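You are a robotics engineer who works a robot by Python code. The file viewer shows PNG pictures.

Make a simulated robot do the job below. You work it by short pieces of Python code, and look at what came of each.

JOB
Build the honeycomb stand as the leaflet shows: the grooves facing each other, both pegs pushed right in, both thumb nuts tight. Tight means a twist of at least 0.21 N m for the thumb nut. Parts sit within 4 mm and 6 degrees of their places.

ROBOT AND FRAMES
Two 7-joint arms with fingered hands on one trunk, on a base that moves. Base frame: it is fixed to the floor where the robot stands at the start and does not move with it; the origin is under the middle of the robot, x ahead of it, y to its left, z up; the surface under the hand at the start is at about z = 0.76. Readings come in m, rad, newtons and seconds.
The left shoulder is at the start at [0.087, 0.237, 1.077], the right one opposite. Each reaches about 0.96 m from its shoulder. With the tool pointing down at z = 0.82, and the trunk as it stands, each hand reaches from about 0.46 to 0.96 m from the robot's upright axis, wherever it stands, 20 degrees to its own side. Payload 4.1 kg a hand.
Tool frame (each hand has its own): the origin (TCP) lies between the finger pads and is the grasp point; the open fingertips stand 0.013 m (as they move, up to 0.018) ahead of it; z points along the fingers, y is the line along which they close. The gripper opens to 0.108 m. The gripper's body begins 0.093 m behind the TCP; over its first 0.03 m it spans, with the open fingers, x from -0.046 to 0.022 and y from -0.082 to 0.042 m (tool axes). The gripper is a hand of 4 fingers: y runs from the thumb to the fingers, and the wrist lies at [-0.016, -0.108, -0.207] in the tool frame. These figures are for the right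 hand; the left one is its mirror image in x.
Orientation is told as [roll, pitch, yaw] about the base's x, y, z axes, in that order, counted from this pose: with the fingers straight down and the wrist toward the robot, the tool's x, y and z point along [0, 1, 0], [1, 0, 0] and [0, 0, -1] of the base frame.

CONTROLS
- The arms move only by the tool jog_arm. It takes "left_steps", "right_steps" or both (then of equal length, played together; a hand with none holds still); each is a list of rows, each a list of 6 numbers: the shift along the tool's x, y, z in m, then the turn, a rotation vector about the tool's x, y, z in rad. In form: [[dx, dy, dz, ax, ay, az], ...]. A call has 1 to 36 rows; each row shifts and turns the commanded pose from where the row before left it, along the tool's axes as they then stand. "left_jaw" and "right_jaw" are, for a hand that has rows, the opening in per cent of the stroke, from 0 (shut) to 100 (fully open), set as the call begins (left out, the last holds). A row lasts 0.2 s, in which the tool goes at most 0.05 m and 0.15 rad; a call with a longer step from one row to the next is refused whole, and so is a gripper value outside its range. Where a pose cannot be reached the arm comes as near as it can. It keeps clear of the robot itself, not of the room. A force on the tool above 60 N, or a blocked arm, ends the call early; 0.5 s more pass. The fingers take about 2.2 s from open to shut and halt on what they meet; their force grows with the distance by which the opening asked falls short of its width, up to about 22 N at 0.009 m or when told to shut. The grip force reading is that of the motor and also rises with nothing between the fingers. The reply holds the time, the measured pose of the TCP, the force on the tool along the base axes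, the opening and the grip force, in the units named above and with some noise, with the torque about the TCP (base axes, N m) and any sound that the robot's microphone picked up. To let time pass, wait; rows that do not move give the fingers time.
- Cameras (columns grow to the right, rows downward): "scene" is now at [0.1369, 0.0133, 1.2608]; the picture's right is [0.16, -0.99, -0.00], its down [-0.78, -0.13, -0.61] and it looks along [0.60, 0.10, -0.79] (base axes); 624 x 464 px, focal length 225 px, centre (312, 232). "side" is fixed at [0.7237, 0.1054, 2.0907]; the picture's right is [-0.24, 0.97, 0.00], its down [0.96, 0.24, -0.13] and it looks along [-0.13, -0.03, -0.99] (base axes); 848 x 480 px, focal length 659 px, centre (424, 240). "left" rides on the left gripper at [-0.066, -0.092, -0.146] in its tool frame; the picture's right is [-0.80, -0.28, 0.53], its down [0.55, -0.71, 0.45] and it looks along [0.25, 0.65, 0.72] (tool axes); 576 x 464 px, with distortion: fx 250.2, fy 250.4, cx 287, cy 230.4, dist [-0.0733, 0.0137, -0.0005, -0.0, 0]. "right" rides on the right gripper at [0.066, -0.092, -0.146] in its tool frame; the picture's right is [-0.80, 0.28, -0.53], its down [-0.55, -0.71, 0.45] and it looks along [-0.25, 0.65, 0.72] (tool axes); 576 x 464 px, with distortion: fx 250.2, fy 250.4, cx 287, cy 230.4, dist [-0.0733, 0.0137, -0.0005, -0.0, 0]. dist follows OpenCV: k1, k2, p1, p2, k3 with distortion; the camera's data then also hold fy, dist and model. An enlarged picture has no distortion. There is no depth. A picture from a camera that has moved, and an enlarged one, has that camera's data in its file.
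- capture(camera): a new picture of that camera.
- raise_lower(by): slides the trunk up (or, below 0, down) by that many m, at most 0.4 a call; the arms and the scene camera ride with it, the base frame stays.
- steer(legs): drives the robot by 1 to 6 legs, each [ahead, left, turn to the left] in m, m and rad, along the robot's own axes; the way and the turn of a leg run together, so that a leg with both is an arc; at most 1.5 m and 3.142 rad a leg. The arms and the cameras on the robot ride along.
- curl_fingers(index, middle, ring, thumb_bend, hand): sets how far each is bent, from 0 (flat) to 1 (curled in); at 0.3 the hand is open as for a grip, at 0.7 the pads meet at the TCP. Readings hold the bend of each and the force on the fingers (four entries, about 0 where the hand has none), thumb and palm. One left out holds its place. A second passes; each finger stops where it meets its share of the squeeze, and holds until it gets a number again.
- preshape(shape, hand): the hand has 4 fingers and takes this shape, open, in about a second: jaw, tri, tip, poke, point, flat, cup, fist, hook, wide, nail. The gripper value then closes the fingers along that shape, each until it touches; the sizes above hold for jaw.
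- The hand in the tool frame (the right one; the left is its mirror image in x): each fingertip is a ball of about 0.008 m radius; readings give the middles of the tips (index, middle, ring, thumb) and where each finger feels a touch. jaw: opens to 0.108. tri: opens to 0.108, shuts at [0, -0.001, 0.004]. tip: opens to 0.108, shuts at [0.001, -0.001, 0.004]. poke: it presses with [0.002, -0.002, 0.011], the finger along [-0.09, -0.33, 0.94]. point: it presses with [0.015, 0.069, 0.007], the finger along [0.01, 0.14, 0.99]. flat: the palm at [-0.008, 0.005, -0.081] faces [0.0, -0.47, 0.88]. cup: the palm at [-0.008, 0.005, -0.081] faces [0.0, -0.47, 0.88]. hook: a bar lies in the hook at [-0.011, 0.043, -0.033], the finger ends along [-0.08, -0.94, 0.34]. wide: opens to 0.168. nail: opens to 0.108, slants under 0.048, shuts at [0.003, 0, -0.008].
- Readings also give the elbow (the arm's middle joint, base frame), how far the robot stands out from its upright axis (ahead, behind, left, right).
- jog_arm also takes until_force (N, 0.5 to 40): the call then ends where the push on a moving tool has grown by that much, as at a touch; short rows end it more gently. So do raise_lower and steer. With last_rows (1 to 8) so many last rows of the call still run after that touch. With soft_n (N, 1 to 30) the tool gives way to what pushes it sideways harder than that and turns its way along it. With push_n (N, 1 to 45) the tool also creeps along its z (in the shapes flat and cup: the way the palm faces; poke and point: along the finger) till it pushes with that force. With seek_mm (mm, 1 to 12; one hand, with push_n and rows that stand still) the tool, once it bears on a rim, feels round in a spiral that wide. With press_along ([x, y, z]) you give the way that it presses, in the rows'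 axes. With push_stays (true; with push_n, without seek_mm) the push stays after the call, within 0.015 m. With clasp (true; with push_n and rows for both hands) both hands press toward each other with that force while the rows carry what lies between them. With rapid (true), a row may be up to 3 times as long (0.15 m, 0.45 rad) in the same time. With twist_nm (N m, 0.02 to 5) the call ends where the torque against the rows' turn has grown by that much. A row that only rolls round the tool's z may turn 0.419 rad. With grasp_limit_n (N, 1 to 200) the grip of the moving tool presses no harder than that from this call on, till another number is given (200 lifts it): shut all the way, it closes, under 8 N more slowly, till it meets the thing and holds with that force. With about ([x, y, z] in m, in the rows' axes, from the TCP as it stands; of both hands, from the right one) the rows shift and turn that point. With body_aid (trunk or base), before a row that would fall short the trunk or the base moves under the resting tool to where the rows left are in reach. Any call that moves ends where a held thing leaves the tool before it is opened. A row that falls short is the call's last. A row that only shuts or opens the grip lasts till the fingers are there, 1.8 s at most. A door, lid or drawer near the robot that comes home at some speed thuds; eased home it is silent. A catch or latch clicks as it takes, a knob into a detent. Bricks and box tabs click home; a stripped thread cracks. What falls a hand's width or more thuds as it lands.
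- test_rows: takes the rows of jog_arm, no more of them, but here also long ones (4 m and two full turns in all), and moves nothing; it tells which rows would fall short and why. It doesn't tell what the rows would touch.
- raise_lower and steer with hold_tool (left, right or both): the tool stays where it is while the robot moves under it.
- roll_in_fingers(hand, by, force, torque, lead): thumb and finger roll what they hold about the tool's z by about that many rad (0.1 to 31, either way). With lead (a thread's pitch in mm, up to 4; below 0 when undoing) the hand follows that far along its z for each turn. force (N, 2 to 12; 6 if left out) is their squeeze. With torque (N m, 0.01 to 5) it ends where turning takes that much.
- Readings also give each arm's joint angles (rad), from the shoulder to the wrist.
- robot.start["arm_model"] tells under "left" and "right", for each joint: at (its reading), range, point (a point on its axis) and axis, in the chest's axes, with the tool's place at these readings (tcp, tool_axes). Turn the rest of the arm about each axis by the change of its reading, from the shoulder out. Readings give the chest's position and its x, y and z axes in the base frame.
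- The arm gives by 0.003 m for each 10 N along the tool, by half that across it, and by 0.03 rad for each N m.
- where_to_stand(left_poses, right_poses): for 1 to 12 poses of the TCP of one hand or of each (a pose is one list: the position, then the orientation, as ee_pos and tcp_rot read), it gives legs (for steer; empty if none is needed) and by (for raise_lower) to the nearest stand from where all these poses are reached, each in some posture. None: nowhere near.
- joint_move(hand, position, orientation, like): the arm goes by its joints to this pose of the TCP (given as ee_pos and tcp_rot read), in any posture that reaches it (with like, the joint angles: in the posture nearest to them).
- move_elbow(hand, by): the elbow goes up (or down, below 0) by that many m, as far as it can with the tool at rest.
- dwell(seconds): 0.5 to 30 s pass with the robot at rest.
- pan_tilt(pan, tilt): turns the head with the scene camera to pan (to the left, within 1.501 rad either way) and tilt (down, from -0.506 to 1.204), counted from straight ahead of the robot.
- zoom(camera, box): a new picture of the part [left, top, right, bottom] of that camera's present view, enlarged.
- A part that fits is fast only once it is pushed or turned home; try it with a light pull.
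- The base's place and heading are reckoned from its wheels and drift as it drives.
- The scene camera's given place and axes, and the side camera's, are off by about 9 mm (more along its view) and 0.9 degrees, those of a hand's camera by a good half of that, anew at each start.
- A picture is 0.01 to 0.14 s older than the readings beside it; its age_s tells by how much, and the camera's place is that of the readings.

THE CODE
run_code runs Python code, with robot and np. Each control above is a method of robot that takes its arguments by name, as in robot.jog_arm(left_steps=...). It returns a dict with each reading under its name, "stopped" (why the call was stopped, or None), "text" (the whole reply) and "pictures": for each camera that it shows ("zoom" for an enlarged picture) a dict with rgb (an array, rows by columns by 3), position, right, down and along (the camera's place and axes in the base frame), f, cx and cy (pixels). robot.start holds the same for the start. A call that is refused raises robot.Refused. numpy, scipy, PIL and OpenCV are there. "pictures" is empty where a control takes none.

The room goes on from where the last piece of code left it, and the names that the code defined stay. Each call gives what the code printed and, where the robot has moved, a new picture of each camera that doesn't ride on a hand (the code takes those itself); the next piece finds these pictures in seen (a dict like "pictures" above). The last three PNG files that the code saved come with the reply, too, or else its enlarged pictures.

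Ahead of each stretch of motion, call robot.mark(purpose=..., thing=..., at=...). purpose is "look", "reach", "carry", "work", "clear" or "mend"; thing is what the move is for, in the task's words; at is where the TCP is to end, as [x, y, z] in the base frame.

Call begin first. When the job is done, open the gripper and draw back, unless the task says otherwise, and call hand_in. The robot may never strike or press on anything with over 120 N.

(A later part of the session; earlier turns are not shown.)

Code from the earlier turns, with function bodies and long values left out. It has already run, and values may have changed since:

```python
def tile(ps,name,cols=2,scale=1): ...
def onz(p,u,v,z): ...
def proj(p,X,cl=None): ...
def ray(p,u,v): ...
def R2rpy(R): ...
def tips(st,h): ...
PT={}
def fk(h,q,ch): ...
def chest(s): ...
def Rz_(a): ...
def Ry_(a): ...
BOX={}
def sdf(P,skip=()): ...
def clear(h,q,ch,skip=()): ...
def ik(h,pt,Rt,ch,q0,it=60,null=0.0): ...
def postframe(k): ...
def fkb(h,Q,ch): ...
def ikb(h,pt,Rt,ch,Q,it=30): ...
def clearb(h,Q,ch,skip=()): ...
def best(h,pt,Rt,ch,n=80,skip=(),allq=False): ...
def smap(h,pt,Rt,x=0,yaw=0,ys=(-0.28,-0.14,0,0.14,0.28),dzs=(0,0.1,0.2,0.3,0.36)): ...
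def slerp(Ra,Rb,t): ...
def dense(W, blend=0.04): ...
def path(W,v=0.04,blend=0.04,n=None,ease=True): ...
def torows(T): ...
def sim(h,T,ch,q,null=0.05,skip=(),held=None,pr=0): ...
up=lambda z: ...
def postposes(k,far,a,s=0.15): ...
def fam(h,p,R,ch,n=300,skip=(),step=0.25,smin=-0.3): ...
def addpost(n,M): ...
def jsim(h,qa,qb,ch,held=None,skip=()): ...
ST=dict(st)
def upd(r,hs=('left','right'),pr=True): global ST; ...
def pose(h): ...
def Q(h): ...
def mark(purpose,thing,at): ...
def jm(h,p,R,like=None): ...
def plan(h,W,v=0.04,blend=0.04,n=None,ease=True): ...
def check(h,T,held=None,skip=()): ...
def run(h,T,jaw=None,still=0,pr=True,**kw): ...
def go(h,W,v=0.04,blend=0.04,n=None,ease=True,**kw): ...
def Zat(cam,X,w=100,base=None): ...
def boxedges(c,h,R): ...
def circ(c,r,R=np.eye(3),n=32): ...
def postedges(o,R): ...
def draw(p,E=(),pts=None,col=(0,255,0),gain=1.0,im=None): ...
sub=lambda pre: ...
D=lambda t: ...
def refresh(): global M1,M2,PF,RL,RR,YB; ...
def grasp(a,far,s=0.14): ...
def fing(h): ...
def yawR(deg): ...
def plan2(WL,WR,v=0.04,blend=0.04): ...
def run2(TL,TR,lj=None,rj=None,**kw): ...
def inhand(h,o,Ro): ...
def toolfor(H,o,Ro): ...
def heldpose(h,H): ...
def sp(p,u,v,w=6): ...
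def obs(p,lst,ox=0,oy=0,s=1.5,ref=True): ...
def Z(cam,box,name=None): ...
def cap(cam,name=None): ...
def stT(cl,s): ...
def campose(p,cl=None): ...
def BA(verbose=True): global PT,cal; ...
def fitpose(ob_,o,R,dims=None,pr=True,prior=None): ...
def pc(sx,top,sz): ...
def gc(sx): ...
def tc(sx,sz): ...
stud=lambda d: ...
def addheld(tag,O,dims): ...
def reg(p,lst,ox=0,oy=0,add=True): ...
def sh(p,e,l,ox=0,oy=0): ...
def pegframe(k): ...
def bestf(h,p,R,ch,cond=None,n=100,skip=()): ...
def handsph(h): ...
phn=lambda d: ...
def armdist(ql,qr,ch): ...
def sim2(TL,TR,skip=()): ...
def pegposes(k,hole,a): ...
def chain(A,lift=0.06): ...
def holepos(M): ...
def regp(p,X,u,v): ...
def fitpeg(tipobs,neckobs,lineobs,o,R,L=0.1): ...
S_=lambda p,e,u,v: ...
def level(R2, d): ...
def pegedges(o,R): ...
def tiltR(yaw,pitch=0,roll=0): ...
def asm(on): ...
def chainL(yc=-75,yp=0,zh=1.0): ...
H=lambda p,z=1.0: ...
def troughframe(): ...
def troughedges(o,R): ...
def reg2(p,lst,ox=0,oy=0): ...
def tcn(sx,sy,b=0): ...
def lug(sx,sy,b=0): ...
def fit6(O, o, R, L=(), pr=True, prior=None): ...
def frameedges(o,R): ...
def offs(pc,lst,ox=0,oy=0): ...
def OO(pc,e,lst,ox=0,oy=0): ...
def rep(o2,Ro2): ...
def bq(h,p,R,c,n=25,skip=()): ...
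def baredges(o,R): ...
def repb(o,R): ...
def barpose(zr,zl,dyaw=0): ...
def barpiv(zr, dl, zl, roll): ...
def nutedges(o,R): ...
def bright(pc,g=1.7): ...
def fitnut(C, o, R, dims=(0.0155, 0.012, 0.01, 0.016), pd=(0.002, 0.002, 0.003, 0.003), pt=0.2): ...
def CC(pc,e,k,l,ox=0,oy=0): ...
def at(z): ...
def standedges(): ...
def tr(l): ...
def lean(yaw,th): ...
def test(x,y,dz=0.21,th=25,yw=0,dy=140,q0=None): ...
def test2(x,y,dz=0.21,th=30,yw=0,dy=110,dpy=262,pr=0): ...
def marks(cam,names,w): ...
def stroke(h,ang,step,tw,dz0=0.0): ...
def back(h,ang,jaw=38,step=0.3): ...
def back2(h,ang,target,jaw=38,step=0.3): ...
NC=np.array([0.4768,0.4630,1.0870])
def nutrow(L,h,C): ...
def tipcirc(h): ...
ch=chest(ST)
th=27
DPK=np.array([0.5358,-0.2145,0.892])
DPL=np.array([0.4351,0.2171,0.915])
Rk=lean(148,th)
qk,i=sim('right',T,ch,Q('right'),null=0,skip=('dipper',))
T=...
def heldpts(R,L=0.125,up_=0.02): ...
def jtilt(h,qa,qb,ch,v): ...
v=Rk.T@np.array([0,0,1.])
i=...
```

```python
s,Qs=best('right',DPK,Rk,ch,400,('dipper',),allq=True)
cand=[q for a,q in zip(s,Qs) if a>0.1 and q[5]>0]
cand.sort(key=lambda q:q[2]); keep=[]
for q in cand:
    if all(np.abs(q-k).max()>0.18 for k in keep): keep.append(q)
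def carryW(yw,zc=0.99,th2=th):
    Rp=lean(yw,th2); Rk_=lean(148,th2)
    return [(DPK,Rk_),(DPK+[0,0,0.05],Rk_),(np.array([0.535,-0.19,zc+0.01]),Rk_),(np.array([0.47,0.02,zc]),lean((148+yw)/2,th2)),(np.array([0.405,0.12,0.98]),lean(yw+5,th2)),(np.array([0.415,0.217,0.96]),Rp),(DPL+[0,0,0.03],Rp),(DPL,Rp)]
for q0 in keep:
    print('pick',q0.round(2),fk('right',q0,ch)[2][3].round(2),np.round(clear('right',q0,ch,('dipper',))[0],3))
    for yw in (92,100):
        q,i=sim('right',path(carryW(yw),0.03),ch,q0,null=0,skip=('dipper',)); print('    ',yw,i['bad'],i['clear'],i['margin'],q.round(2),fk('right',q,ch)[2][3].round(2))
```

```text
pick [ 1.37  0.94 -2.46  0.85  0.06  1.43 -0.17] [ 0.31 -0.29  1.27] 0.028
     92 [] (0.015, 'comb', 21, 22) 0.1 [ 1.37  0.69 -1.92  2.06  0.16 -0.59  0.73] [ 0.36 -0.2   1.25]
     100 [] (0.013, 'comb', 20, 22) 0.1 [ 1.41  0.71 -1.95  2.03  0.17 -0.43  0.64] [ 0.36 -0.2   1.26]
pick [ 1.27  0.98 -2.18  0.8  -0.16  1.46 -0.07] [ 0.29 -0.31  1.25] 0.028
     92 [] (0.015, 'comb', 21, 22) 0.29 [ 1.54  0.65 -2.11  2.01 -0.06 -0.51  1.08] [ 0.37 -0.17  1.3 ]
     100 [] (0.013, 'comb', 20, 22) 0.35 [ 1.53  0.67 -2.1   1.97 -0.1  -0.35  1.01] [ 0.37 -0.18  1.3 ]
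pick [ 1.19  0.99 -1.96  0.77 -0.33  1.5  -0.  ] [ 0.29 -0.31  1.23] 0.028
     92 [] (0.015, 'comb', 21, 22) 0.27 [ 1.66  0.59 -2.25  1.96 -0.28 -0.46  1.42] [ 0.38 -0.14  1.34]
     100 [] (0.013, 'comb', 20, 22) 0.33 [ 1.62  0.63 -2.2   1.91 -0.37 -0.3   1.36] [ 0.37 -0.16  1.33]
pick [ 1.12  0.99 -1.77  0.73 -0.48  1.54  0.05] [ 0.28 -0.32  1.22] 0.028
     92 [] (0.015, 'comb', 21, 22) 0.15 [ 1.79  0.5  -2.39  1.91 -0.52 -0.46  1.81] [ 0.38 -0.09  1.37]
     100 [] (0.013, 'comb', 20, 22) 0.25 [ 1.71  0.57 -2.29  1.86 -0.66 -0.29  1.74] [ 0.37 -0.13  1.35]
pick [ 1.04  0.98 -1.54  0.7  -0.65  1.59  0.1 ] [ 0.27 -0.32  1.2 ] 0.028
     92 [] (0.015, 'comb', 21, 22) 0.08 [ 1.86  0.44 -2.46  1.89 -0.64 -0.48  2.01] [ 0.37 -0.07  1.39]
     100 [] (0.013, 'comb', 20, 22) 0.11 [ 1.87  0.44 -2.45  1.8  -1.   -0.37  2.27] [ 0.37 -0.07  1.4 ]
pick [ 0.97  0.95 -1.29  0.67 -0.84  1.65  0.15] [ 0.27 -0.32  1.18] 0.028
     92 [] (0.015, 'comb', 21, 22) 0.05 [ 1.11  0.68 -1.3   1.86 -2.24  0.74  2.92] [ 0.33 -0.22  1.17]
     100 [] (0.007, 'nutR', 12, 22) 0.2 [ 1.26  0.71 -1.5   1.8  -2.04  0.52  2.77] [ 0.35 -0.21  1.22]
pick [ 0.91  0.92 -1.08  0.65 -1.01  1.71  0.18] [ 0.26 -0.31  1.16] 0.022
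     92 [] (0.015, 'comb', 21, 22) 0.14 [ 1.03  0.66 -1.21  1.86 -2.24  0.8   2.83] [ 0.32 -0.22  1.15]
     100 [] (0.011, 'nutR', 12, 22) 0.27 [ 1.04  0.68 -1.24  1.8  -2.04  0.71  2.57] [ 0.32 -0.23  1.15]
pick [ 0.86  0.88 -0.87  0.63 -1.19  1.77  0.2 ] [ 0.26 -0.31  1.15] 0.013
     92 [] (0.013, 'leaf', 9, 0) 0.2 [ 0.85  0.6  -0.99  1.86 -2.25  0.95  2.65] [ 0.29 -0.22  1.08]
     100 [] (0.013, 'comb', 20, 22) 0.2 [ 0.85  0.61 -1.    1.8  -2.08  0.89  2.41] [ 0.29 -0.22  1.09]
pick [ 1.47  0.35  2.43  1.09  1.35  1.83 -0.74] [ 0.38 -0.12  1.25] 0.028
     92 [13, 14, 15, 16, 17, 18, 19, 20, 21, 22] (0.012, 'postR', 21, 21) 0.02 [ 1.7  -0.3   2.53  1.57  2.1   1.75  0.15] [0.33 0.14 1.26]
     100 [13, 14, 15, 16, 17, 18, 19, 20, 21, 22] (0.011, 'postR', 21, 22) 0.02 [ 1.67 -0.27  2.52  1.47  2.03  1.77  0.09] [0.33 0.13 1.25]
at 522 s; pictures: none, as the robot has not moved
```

```python
pl,Rl=pose('left')
PKL=np.array([0.50,0.65,1.13]); RKL=yawR(-85)
TL=plan('left',[(pl+[0,0,0.04],Rl),(PKL,RKL)],blend=0.025)
check('left',TL,skip=('nutL','postLs','topbar','postL'))
PRE=DPK+[0,0,0.075]
qb,ok=ik('right',PRE,Rk,ch,np.array([1.35,1.0,-2.1,0.95,-0.2,1.45,-0.05])); print(qb.round(2),ok,fk('right',qb,ch)[2][3].round(2))
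print(jsim('right',Q('right'),qb,ch))
q,i=sim('right',path([(PRE,Rk),(DPK,Rk)]),ch,qb,null=0,skip=('dipper',)); print(q.round(2),i)
q,i=sim('right',path(carryW(92),0.03),ch,q,null=0,skip=('dipper',)); print(q.round(2),i)
```

```text
sim {'n': 16, 'bad': [], 'clear': (0.076, 'comb', 21, 0), 'margin': 0.21, 'held': (9,)} [ 1.55  1.49 -1.9   1.17 -0.46  1.36  1.35]
test: every row is in reach
[ 1.39  1.08 -2.15  0.94 -0.23  1.49  0.02] True [ 0.28 -0.32  1.3 ]
{'clear': (0.046, 'leaf', 21, np.float64(1.0)), 'dev': np.float64(0.025), 'lo': array([ 0.5 , -0.21,  0.97]), 'hi': array([0.54, 0.01, 1.16]), 'held': 9}
[ 1.26  0.98 -2.15  0.8  -0.19  1.47 -0.06] {'n': 5, 'bad': [], 'clear': (0.028, 'leafsup', 21, 4), 'margin': 0.42, 'held': (9,)}
[ 1.55  0.64 -2.13  2.01 -0.09 -0.5   1.13] {'n': 23, 'bad': [], 'clear': (0.015, 'comb', 21, 22), 'margin': 0.3, 'held': (9,)}
at 522 s; pictures: scene, side
```

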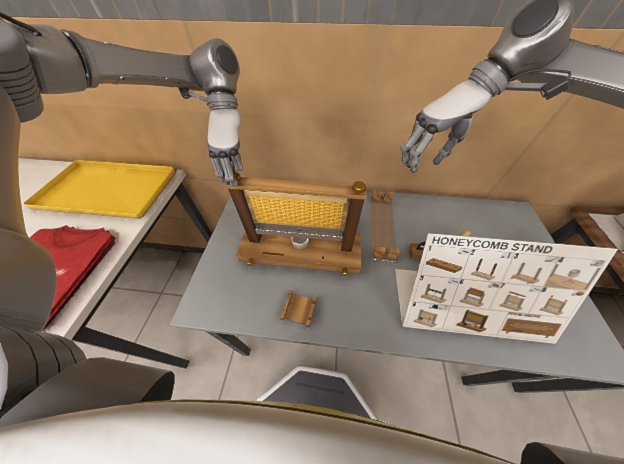

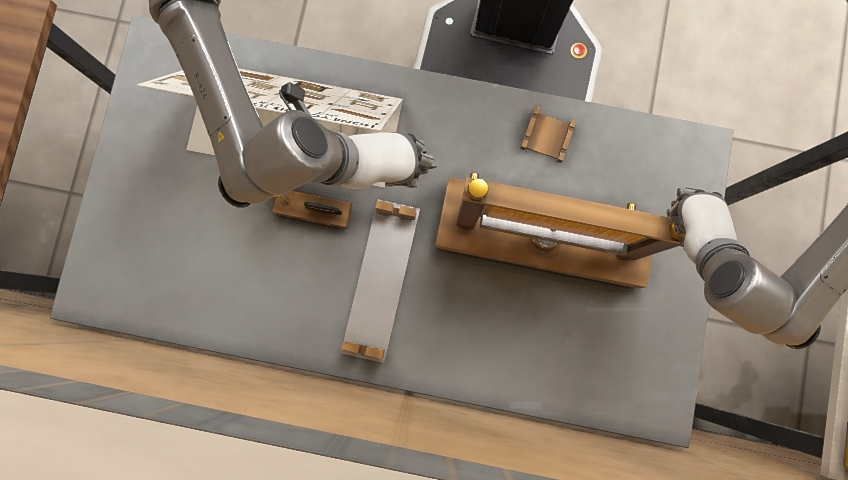

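```python
mark('clear','thumb nut',PKL)
rows=[[0.]*6]*3+torows(TL)
r=upd(robot.jog_arm(left_steps=rows,left_jaw=50),('left',))
a=Zat('left',NC,50); b=Zat('scene',NC,40); c=Zat('scene',[0.4874,0.1435,1.085],40); d=cap('left')
tile([a,b,c,d],'t.png',2)
```

```text
t 528.8 stopped: None
  left [0.5032, 0.647, 1.1311] [0.006, -0.002, -1.497] F [-0.2, 0.3, 0.4] T [0.0, 0.0, -0.01] w 0.0534 0.0 q [ 1.53  1.49 -1.86  1.18 -0.48  1.36  1.35] elb [0.1704, 0.7377, 1.3832]
  | left joints allow a turn about the tool's z of: [4.712, -1.222]
at 529 s; pictures: scene, side, t.png
```

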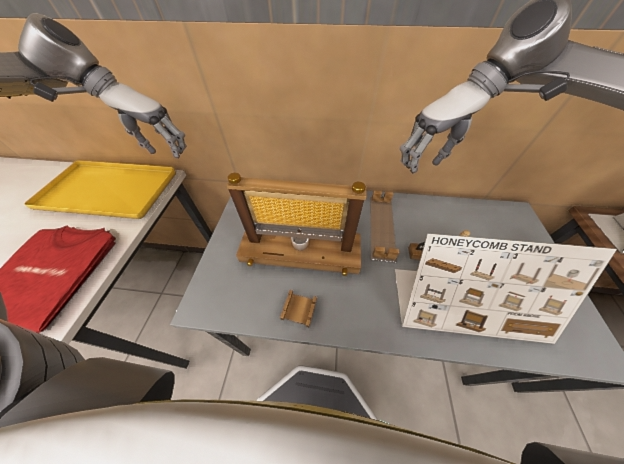

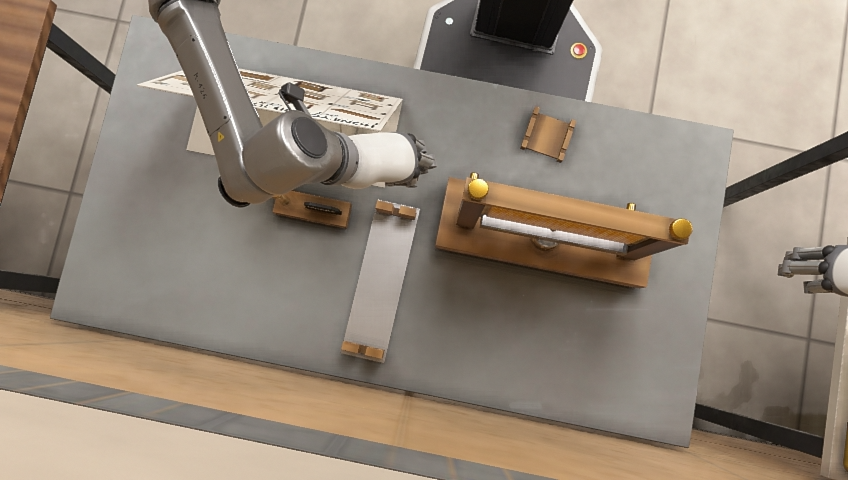

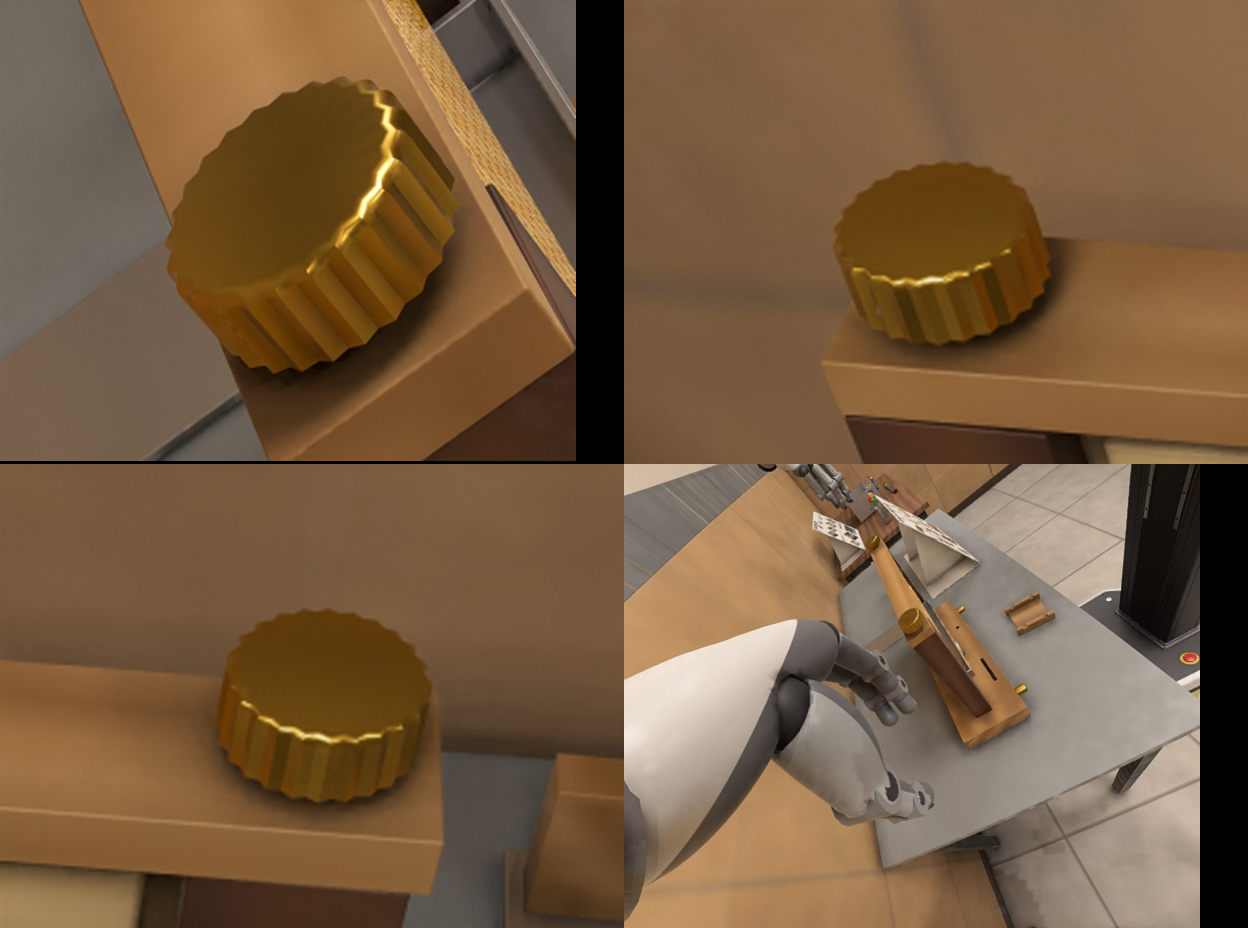

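```python
mark('reach','honey dipper',DPK)
upd(robot.preshape(shape='tip',hand='right'),('right',))
r=jm('right',PRE,Rk,like=qb)
print(ST['right_fingertips'])
a=cap('right'); b=Zat('right',[0.5358,-0.2145,0.87],110,a); c=Zat('right',[0.534,-0.1374,0.81],110,a)
tile([a,b,c],'t.png',2)
```

```text
t 529.7 stopped: None
  right [0.5026, 0.0094, 1.1596] [0.004, -0.003, 1.954] F [-0.2, 0.1, 0.5] T [0.02, 0.01, -0.04] w 0.103 0.1 q [ 1.45  1.05 -1.33  1.4  -0.81  1.39  1.75] elb [0.2979, -0.3004, 1.3386]
t 532.0 stopped: None
  right [0.5359, -0.2151, 0.9667] [-0.467, -0.005, 2.587] F [0.5, -0.5, 0.8] T [-0.03, -0.01, -0.01] w 0.103 0.1 q [ 1.37  1.1  -2.07  0.94 -0.29  1.5   0.05] elb [0.2731, -0.327, 1.2985]
[[0.0009, 0.058, 0.0043], [-0.0084, -0.0038, -0.0507], [-0.0273, -0.0074, -0.0597], [-0.0068, -0.0611, 0.0024]]
at 532 s; pictures: scene, side, t.png
```

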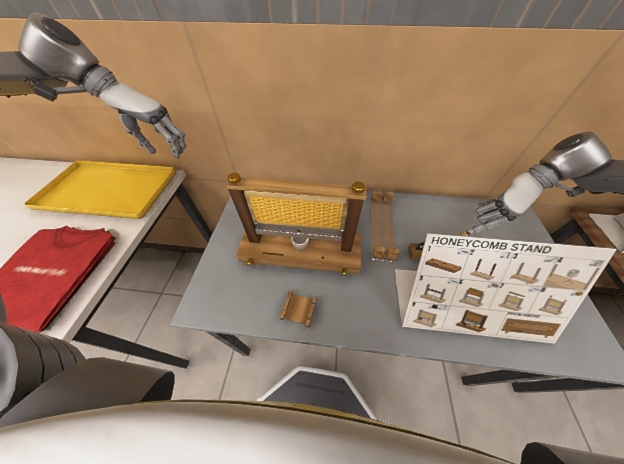

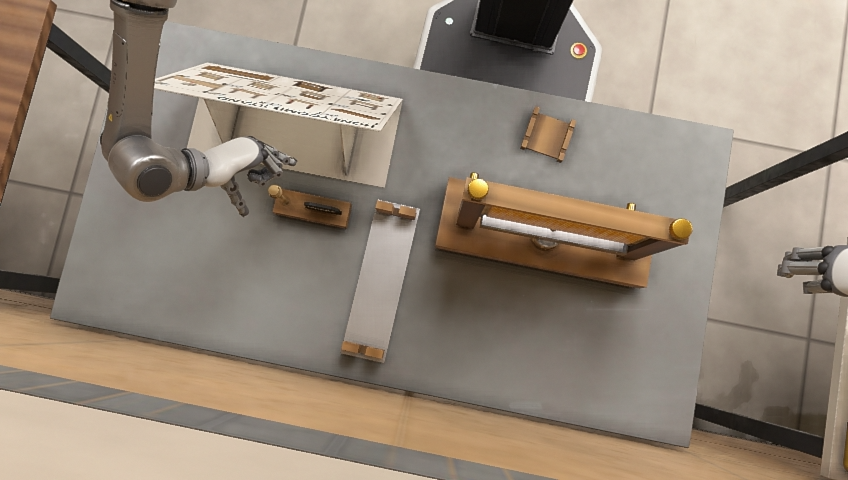

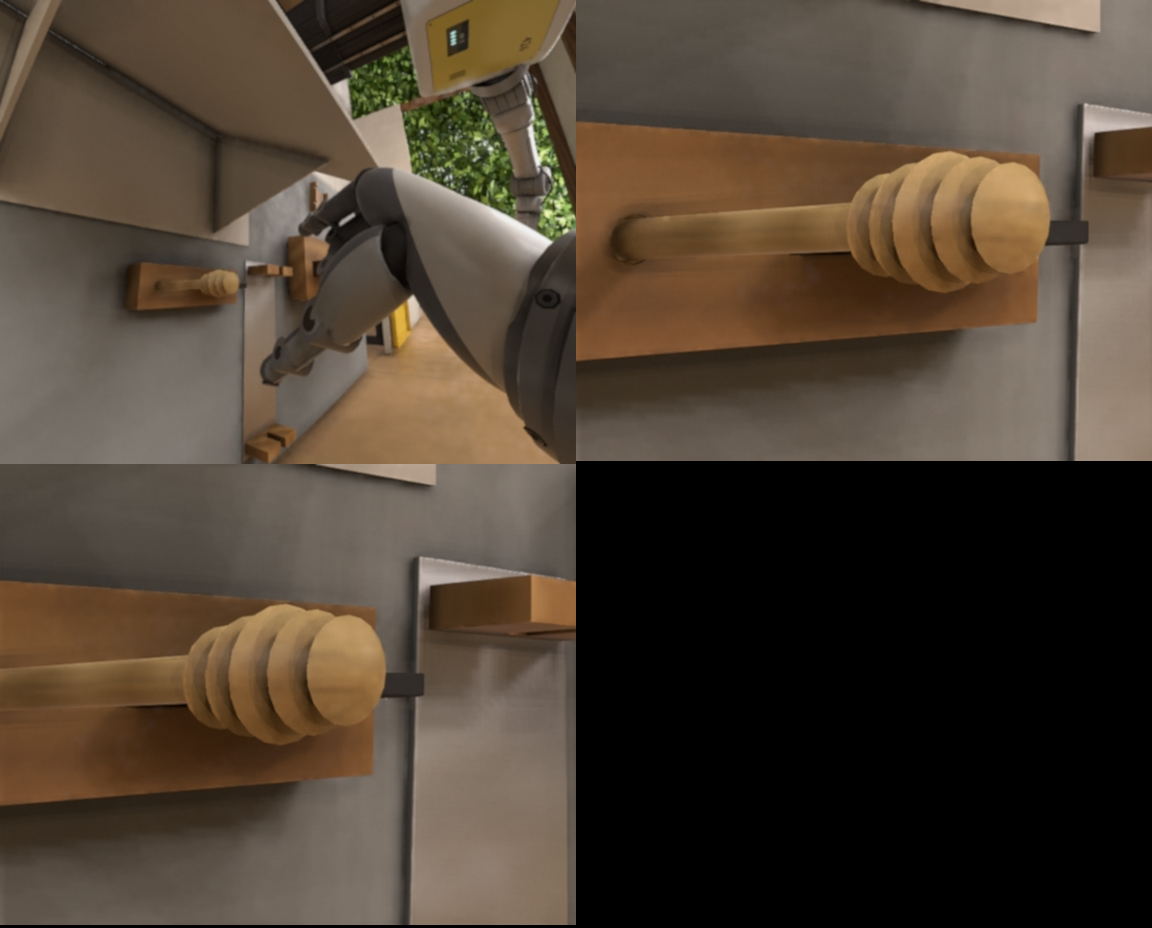

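```python
D1=Zat('right',[0.5358,-0.2145,0.888],56); D2=Zat('side',[0.5358,-0.2145,0.87],50); D3=Zat('scene',[0.5358,-0.2145,0.90],36); D4=Zat('right',[0.5358,-0.2145,0.795],56)
def dipE(c,zs=(0.8745,0.882,0.8895,0.897,0.9045),rs=(0.009,0.011,0.0125,0.011,0.009)):
    E=[]
    for z,r_ in zip(zs,rs): E+=circ(np.array([c[0],c[1],z]),r_,np.eye(3))
    return E
tile([D1,D2,D3,D4],'t.png',2)
```

```text
at 532 s; pictures: t.png
```

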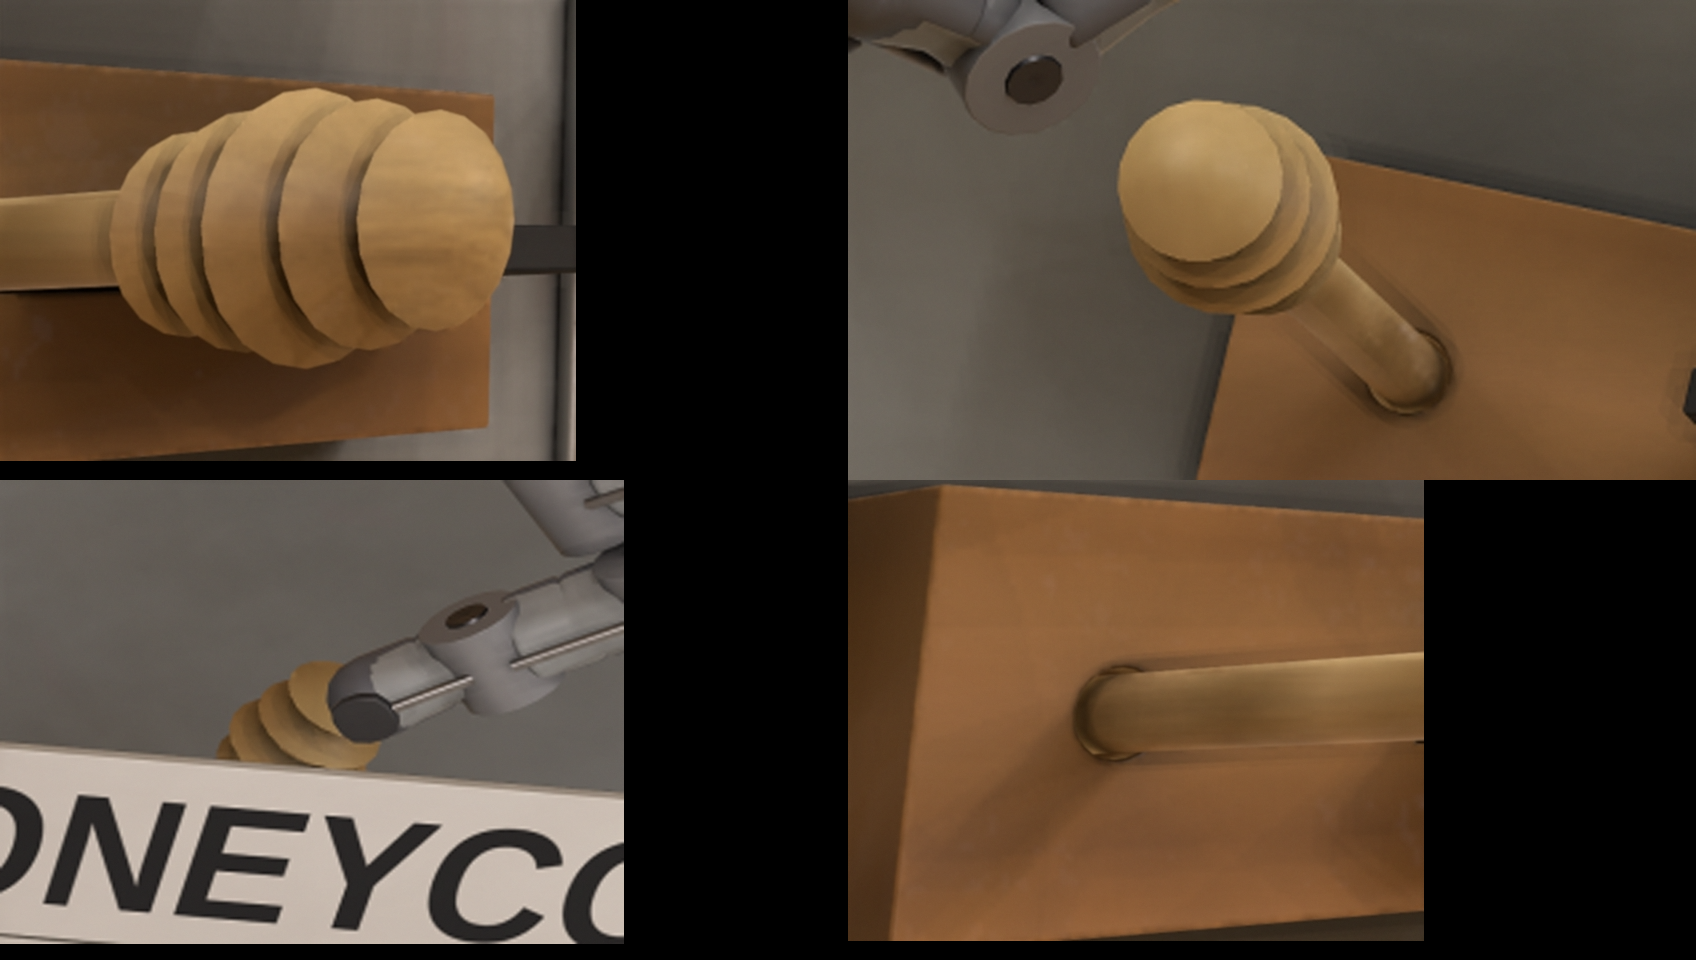

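```python
top=tr([(D1,436,220),(D2,1200-848,181)]); print('top disc',top)
hole=tr([(D4,1118-848,713-480),(D2,1409-848,372)]); print('hole',hole, onz(D4,1118-848,713-480,0.791), onz(D2,1409-848,372,0.791))
o,R=campose(D1); print(o,D1['f'])
# disc centres along the axis from hand camera: columns and widths
ax0=hole[0]; ax1=top[0]; 
for u,v,w in ((436,220,219),(372,224,249),(308,228,278),(245,232,239),(188,235,203)):
    oo,d=ray(D1,u,v); d=d/np.linalg.norm(d); a_=(ax1-ax0)/np.linalg.norm(ax1-ax0)
    s=np.linalg.lstsq(np.c_[d,-a_],ax0-oo,rcond=None)[0]; X=ax0+a_*s[1]; print(X.round(4),'dia',round(w*((X-o)@R[:,2])/D1['f']*1000,1), (oo+d*s[0]).round(4))
print('stem', 80*((ax0-campose(D4)[0])@campose(D4)[1][:,2])/D4['f'], 'hole',96*((ax0-campose(D4)[0])@campose(D4)[1][:,2])/D4['f'])
```

```text
top disc (array([ 0.5357, -0.2153,  0.9064]), [0.1, 0.1])
hole (array([ 0.5355, -0.2148,  0.7898]), [0.1, 0.1]) [ 0.5354 -0.2155  0.791 ] [ 0.5358 -0.2146  0.791 ]
[ 0.5488 -0.3753  1.0684] 2494.2
[ 0.5357 -0.2153  0.9065] dia 19.1 [ 0.5356 -0.2153  0.9065]
[ 0.5357 -0.2152  0.8985] dia 22.2 [ 0.5356 -0.2152  0.8985]
[ 0.5357 -0.2152  0.8903] dia 25.2 [ 0.5356 -0.2152  0.8903]
[ 0.5356 -0.2152  0.8819] dia 22.1 [ 0.5357 -0.2152  0.8819]
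[ 0.5356 -0.2151  0.874 ] dia 19.1 [ 0.5356 -0.2151  0.874 ]
stem 0.009334668124199948 hole 0.011201601749039938
at 532 s; pictures: none, as the robot has not moved
```

```python
DA=np.array([0.5357,-0.2152,0.8870]); GO=np.array([-0.0003,-0.0008,0.0035])
pk=DA-Rk@GO
mark('reach','honey dipper',pk)
r=go('right',[(pk,Rk)],n=8,jaw=37,still=1)
print(ST['right_fingertips'], inhand('right',DA,np.eye(3))[0].round(4))
a=cap('right'); b=Zat('right',DA,90,a); c=Zat('side',DA,60); d=Zat('scene',DA+[0,0,0.02],50)
tile([a,b,c,d],'t.png',2)
```

```text
t 534.0 stopped: None
  right [0.5341, -0.2164, 0.8909] [-0.477, 0.005, 2.577] F [-0.1, -0.5, 0.8] T [-0.03, 0.0, -0.01] w 0.0391 0.0 q [ 1.23  1.01 -2.05  0.82 -0.27  1.45 -0.03] elb [0.282, -0.3216, 1.2447]
  | right joints allow a turn about the tool's z of: [2.094, -5.934]
[[0.0005, 0.0251, 0.0045], [-0.0084, -0.0038, -0.0507], [-0.0263, -0.0082, -0.0604], [-0.0021, -0.0278, 0.0029]] [ 0.0001 -0.0007  0.0043]
at 534 s; pictures: scene, side, t.png
```

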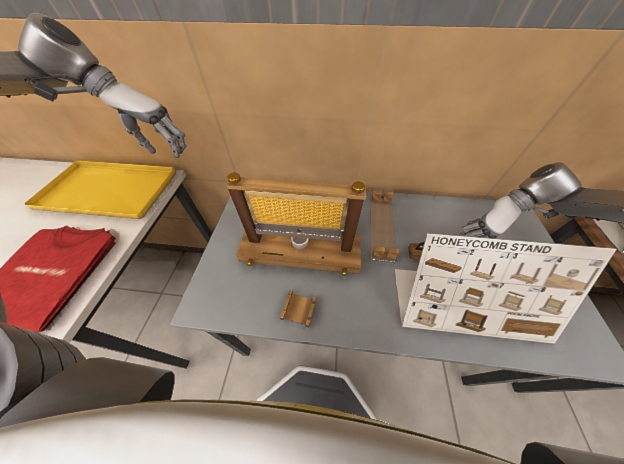

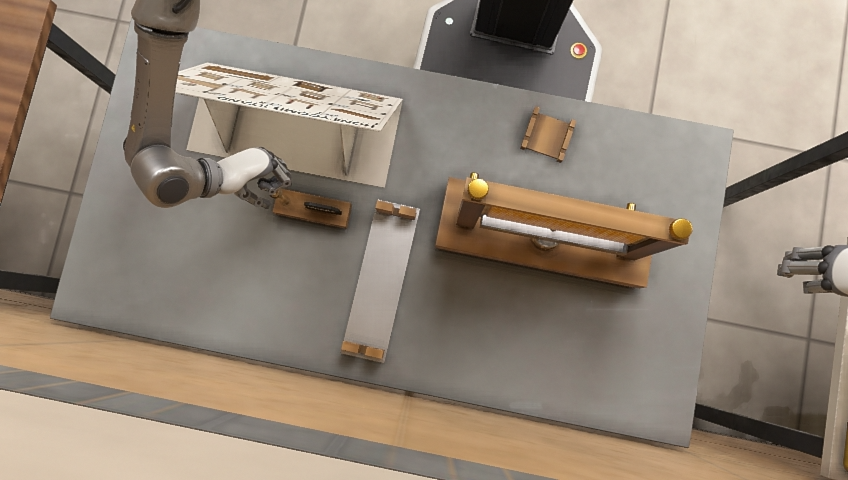

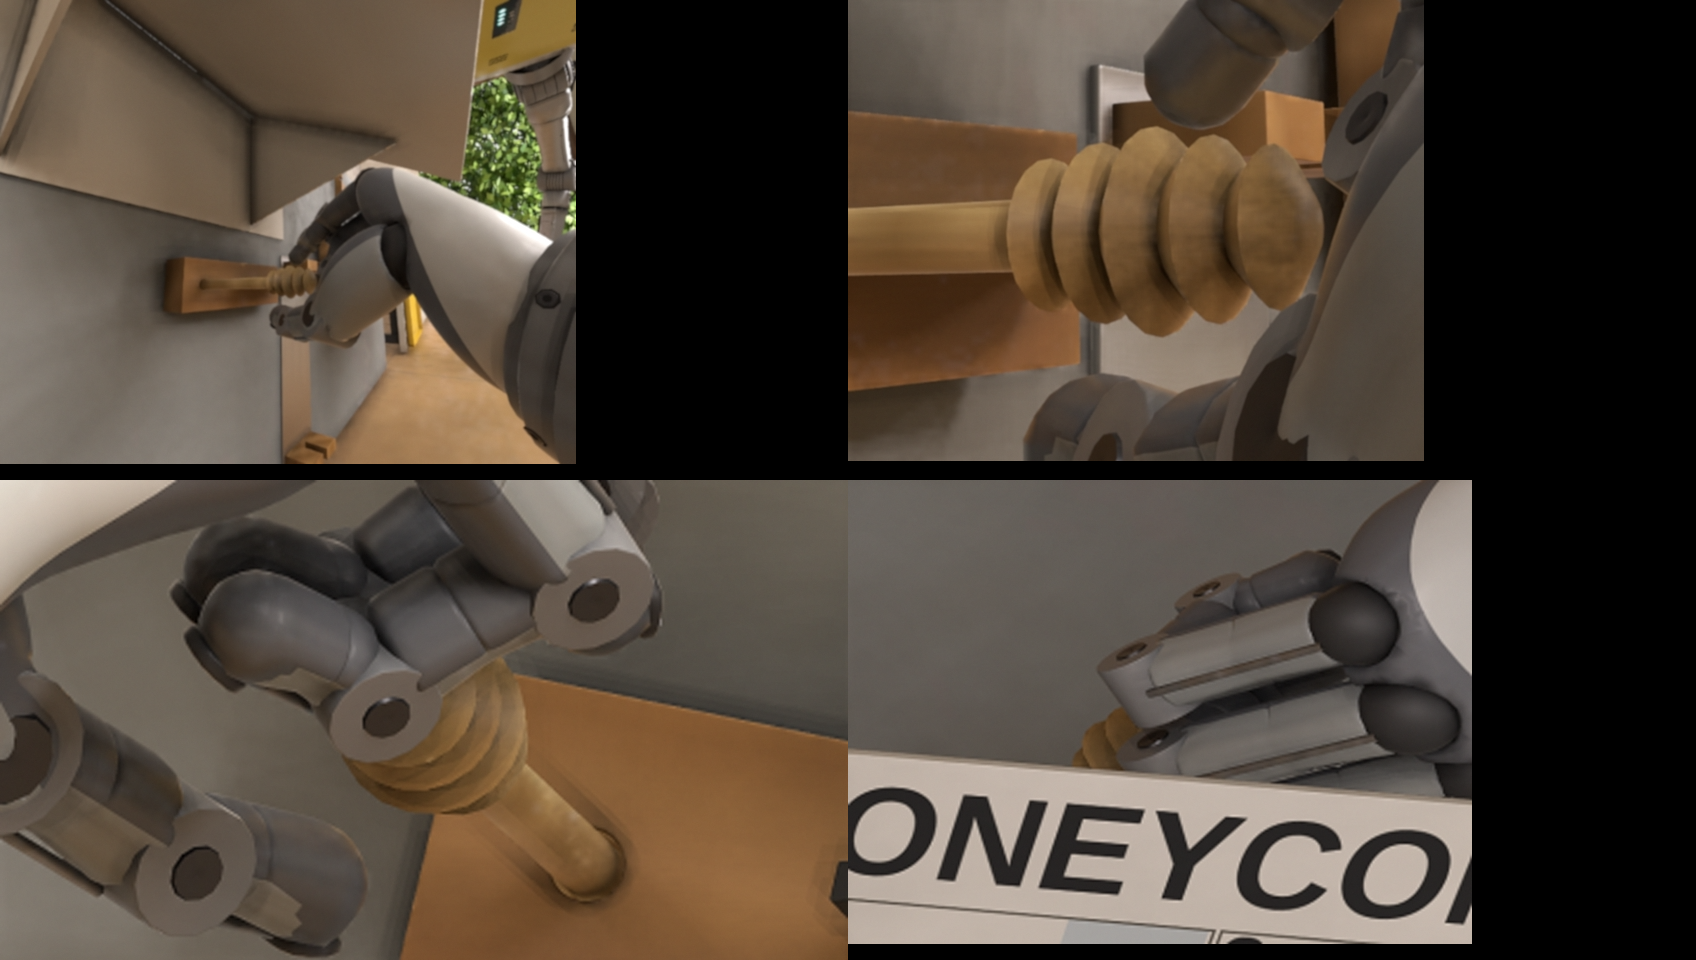

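```python
X=np.array([0.5357,-0.2152,0.8903]); print(proj(b,X),(1158-848,231)); print(proj(b,np.array([0.5357,-0.2152,0.9065])),(1277-848,227))
tp=tips(ST,'right'); print(tp.round(4), ((tp[0]+tp[3])/2-DA).round(4))
r=run('right',None,jaw=0,still=1,grasp_limit_n=8); r=run('right',None,still=2)
print(ST['right_fingertips'],ST['right_finger forces'],ST.get('right_touch'))
b=Zat('right',DA+[0,0,-0.035],150); c=Zat('side',DA,60)
tile([b,c],'t.png',2)
```

```text
[311.2198 231.6027] (310, 231)
[430.8131 227.0957] (429, 227)
[[ 0.5138 -0.2016  0.8865]
 [ 0.5286 -0.2317  0.9398]
 [ 0.5384 -0.2243  0.9567]
 [ 0.5593 -0.2286  0.8894]] [0.0008 0.0001 0.001 ]
t 535.8 stopped: None
  right [0.5341, -0.2164, 0.891] [-0.477, 0.005, 2.577] F [0.0, -0.4, 0.1] T [0.01, 0.04, -0.04] w 0.0185 7.7 q [ 1.23  1.01 -2.05  0.82 -0.27  1.45 -0.03] elb [0.282, -0.3216, 1.2447]
  | right joints allow a turn about the tool's z of: [2.094, -5.934]
t 536.6 stopped: None
  right [0.5342, -0.2164, 0.8909] [-0.477, 0.005, 2.577] F [-0.7, -0.1, -0.3] T [0.0, 0.0, 0.01] w 0.0184 8.4 q [ 1.23  1.01 -2.05  0.82 -0.27  1.45 -0.03] elb [0.282, -0.3216, 1.2447]
  | right joints allow a turn about the tool's z of: [2.094, -5.934]
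[[-0.0003, 0.0149, 0.0035], [-0.0085, -0.0026, -0.0627], [-0.027, -0.0044, -0.0711], [-0.0007, -0.0181, 0.0031]] [6.8, 0.0, 0.0, 0.1, 6.6, 0.0] [[0.001, 0.0103, 0.0026], None, None, [0.0007, -0.0119, 0.0016]]
at 537 s; pictures: scene, side, t.png
```

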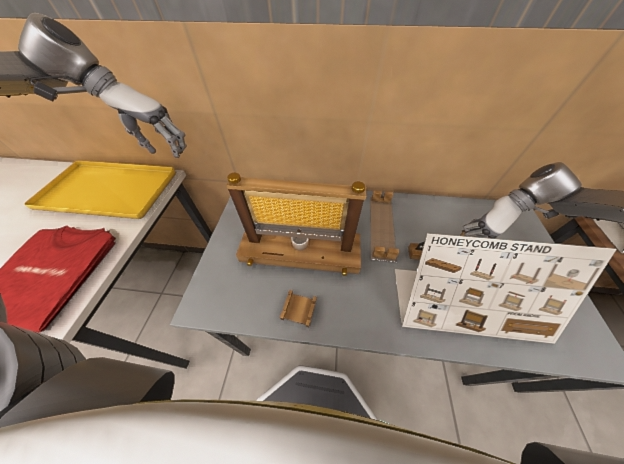

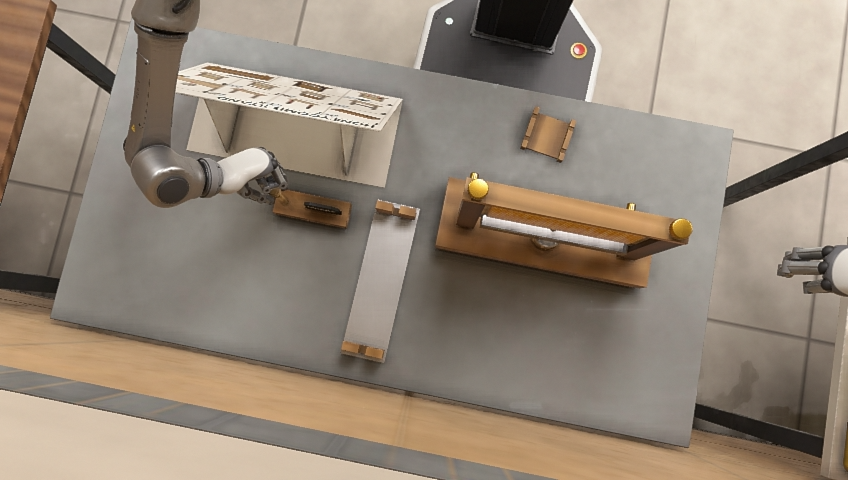

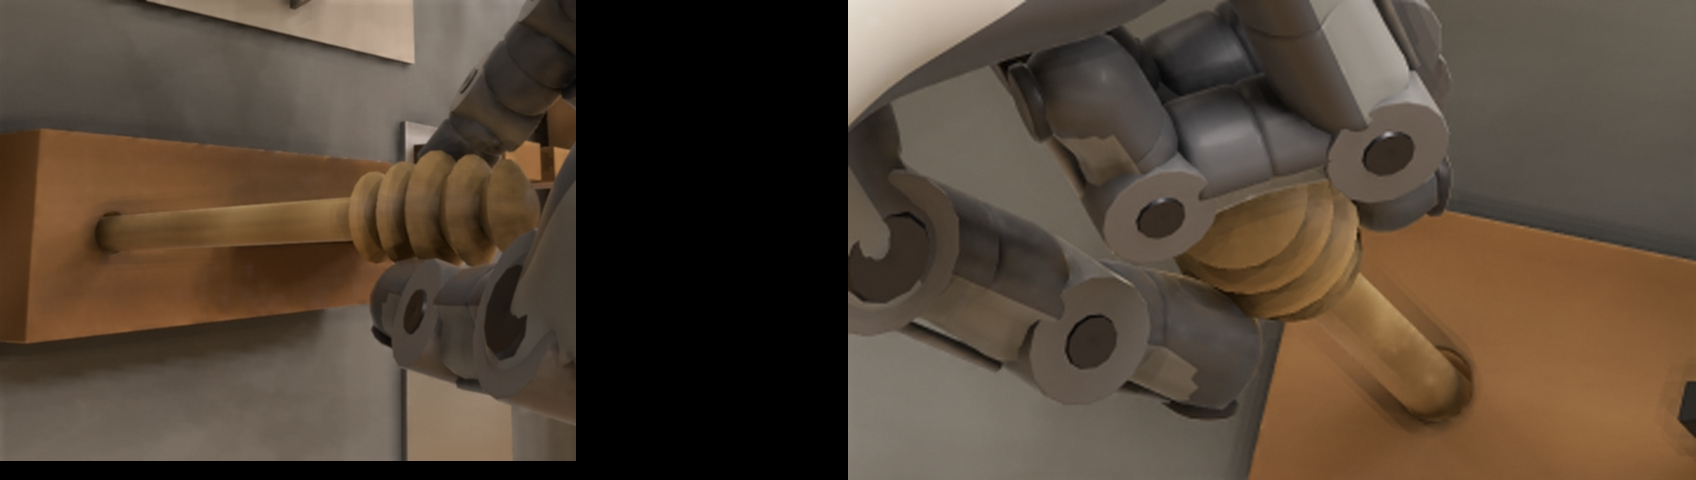

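```python
H_D=inhand('right',np.array([0.5357,-0.2152,0.8903]),np.eye(3)); print(H_D[0])
p0,R0=pose('right'); Rp=Rz_(np.radians(92-147.65))@R0
print(np.degrees(R2rpy(Rp)))
off=Rp@H_D[0]; print(off)
PP=np.array([PT['dh'][0]-off[0]-0.004,PT['dh'][1]-off[1],0.958])
def Ry(d): return Rz_(np.radians(d-147.65))@R0
W=[(p0+[0,0,0.055],R0),(np.array([0.53,-0.18,1.0]),Ry(146)),(np.array([0.465,0.02,0.995]),Ry(120)),(np.array([0.405,0.12,0.98]),Ry(98)),(np.array([0.412,0.205,0.968]),Rp),(PP,Rp)]
T1=plan('right',[(p0+[0,0,0.035],R0)],n=4,ease=False)
T2=path([T1[-1]]+W,0.032,0.03)
T=T1+T2[2:]
print(len(T),[round(float(np.linalg.norm(x[:3])),3) for x in np.array(torows(T))])
check('right',T,skip=('dipper',))
HD=heldpts(R0,0.131)
print(min((round(float(v.min()),3),k,i) for i,(p,R) in enumerate(T) if i>6 for k,v in sdf(p+HD@R.T,('dipper',)).items()))
```

```text
[-0.0013 -0.0006  0.0014]
[-27.3301   0.2865  92.0012]
[ 0.0018 -0.0006 -0.0006]
23 [0.009, 0.009, 0.009, 0.009, 0.03, 0.03, 0.03, 0.03, 0.03, 0.03, 0.03, 0.03, 0.03, 0.03, 0.028, 0.028, 0.028, 0.03, 0.03, 0.03, 0.021, 0.009]
sim {'n': 23, 'bad': [], 'clear': (0.021, 'comb', 21, 22), 'margin': 0.31, 'held': (9,)} [ 1.73  0.64 -2.21  2.07 -0.13 -0.48  1.3 ]
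test: every row is in reach
(0.013, 'base', 22)
at 537 s; pictures: scene, side
```

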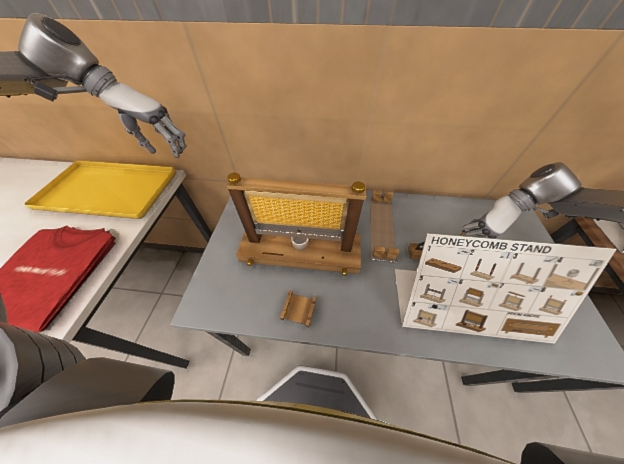

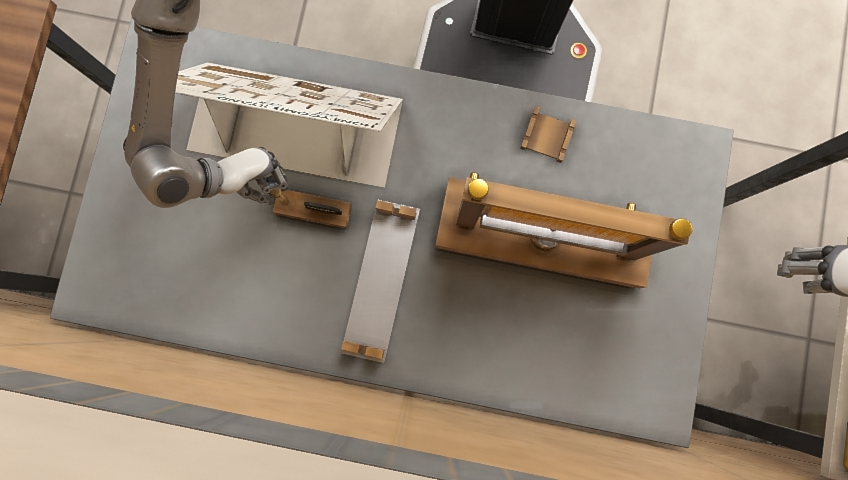

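```python
mark('carry','honey dipper',[PP[0]+0.004,PP[1],0.914])
r=run('right',T,still=1)
print(ST['right_fingertips'],ST['right_finger forces'],ST.get('right_touch'))
Xq=PT['dh']+[0,0,0.012]
A1=Zat('right',Xq,60); A2=Zat('left',Xq,40); A3=Zat('scene',Xq+[0,0,0.05],70); A4=Zat('right',Xq+[0,0,0.07],170)
tile([A1,A2,A3,A4],'t.png',2)
```

```text
t 541.9 stopped: None
  right [0.4272, 0.218, 0.957] [-0.474, 0.007, 1.611] F [0.2, -0.3, -0.2] T [0.0, 0.05, 0.01] w 0.0187 7.9 q [ 1.7   0.66 -2.18  2.1  -0.08 -0.5   1.22] elb [0.3644, -0.1602, 1.3587]
  | right joints allow a turn about the tool's z of: [1.745, -1.92]
[[-0.0003, 0.0149, 0.0035], [-0.0085, -0.0026, -0.0627], [-0.027, -0.0044, -0.0711], [0.0004, -0.0182, 0.0025]] [6.3, 0.0, 0.1, 0.1, 6.3, 0.1] [[0.0012, 0.0104, 0.0032], None, None, [-0.0007, -0.0126, 0.0015]]
at 542 s; pictures: scene, side, t.png
```

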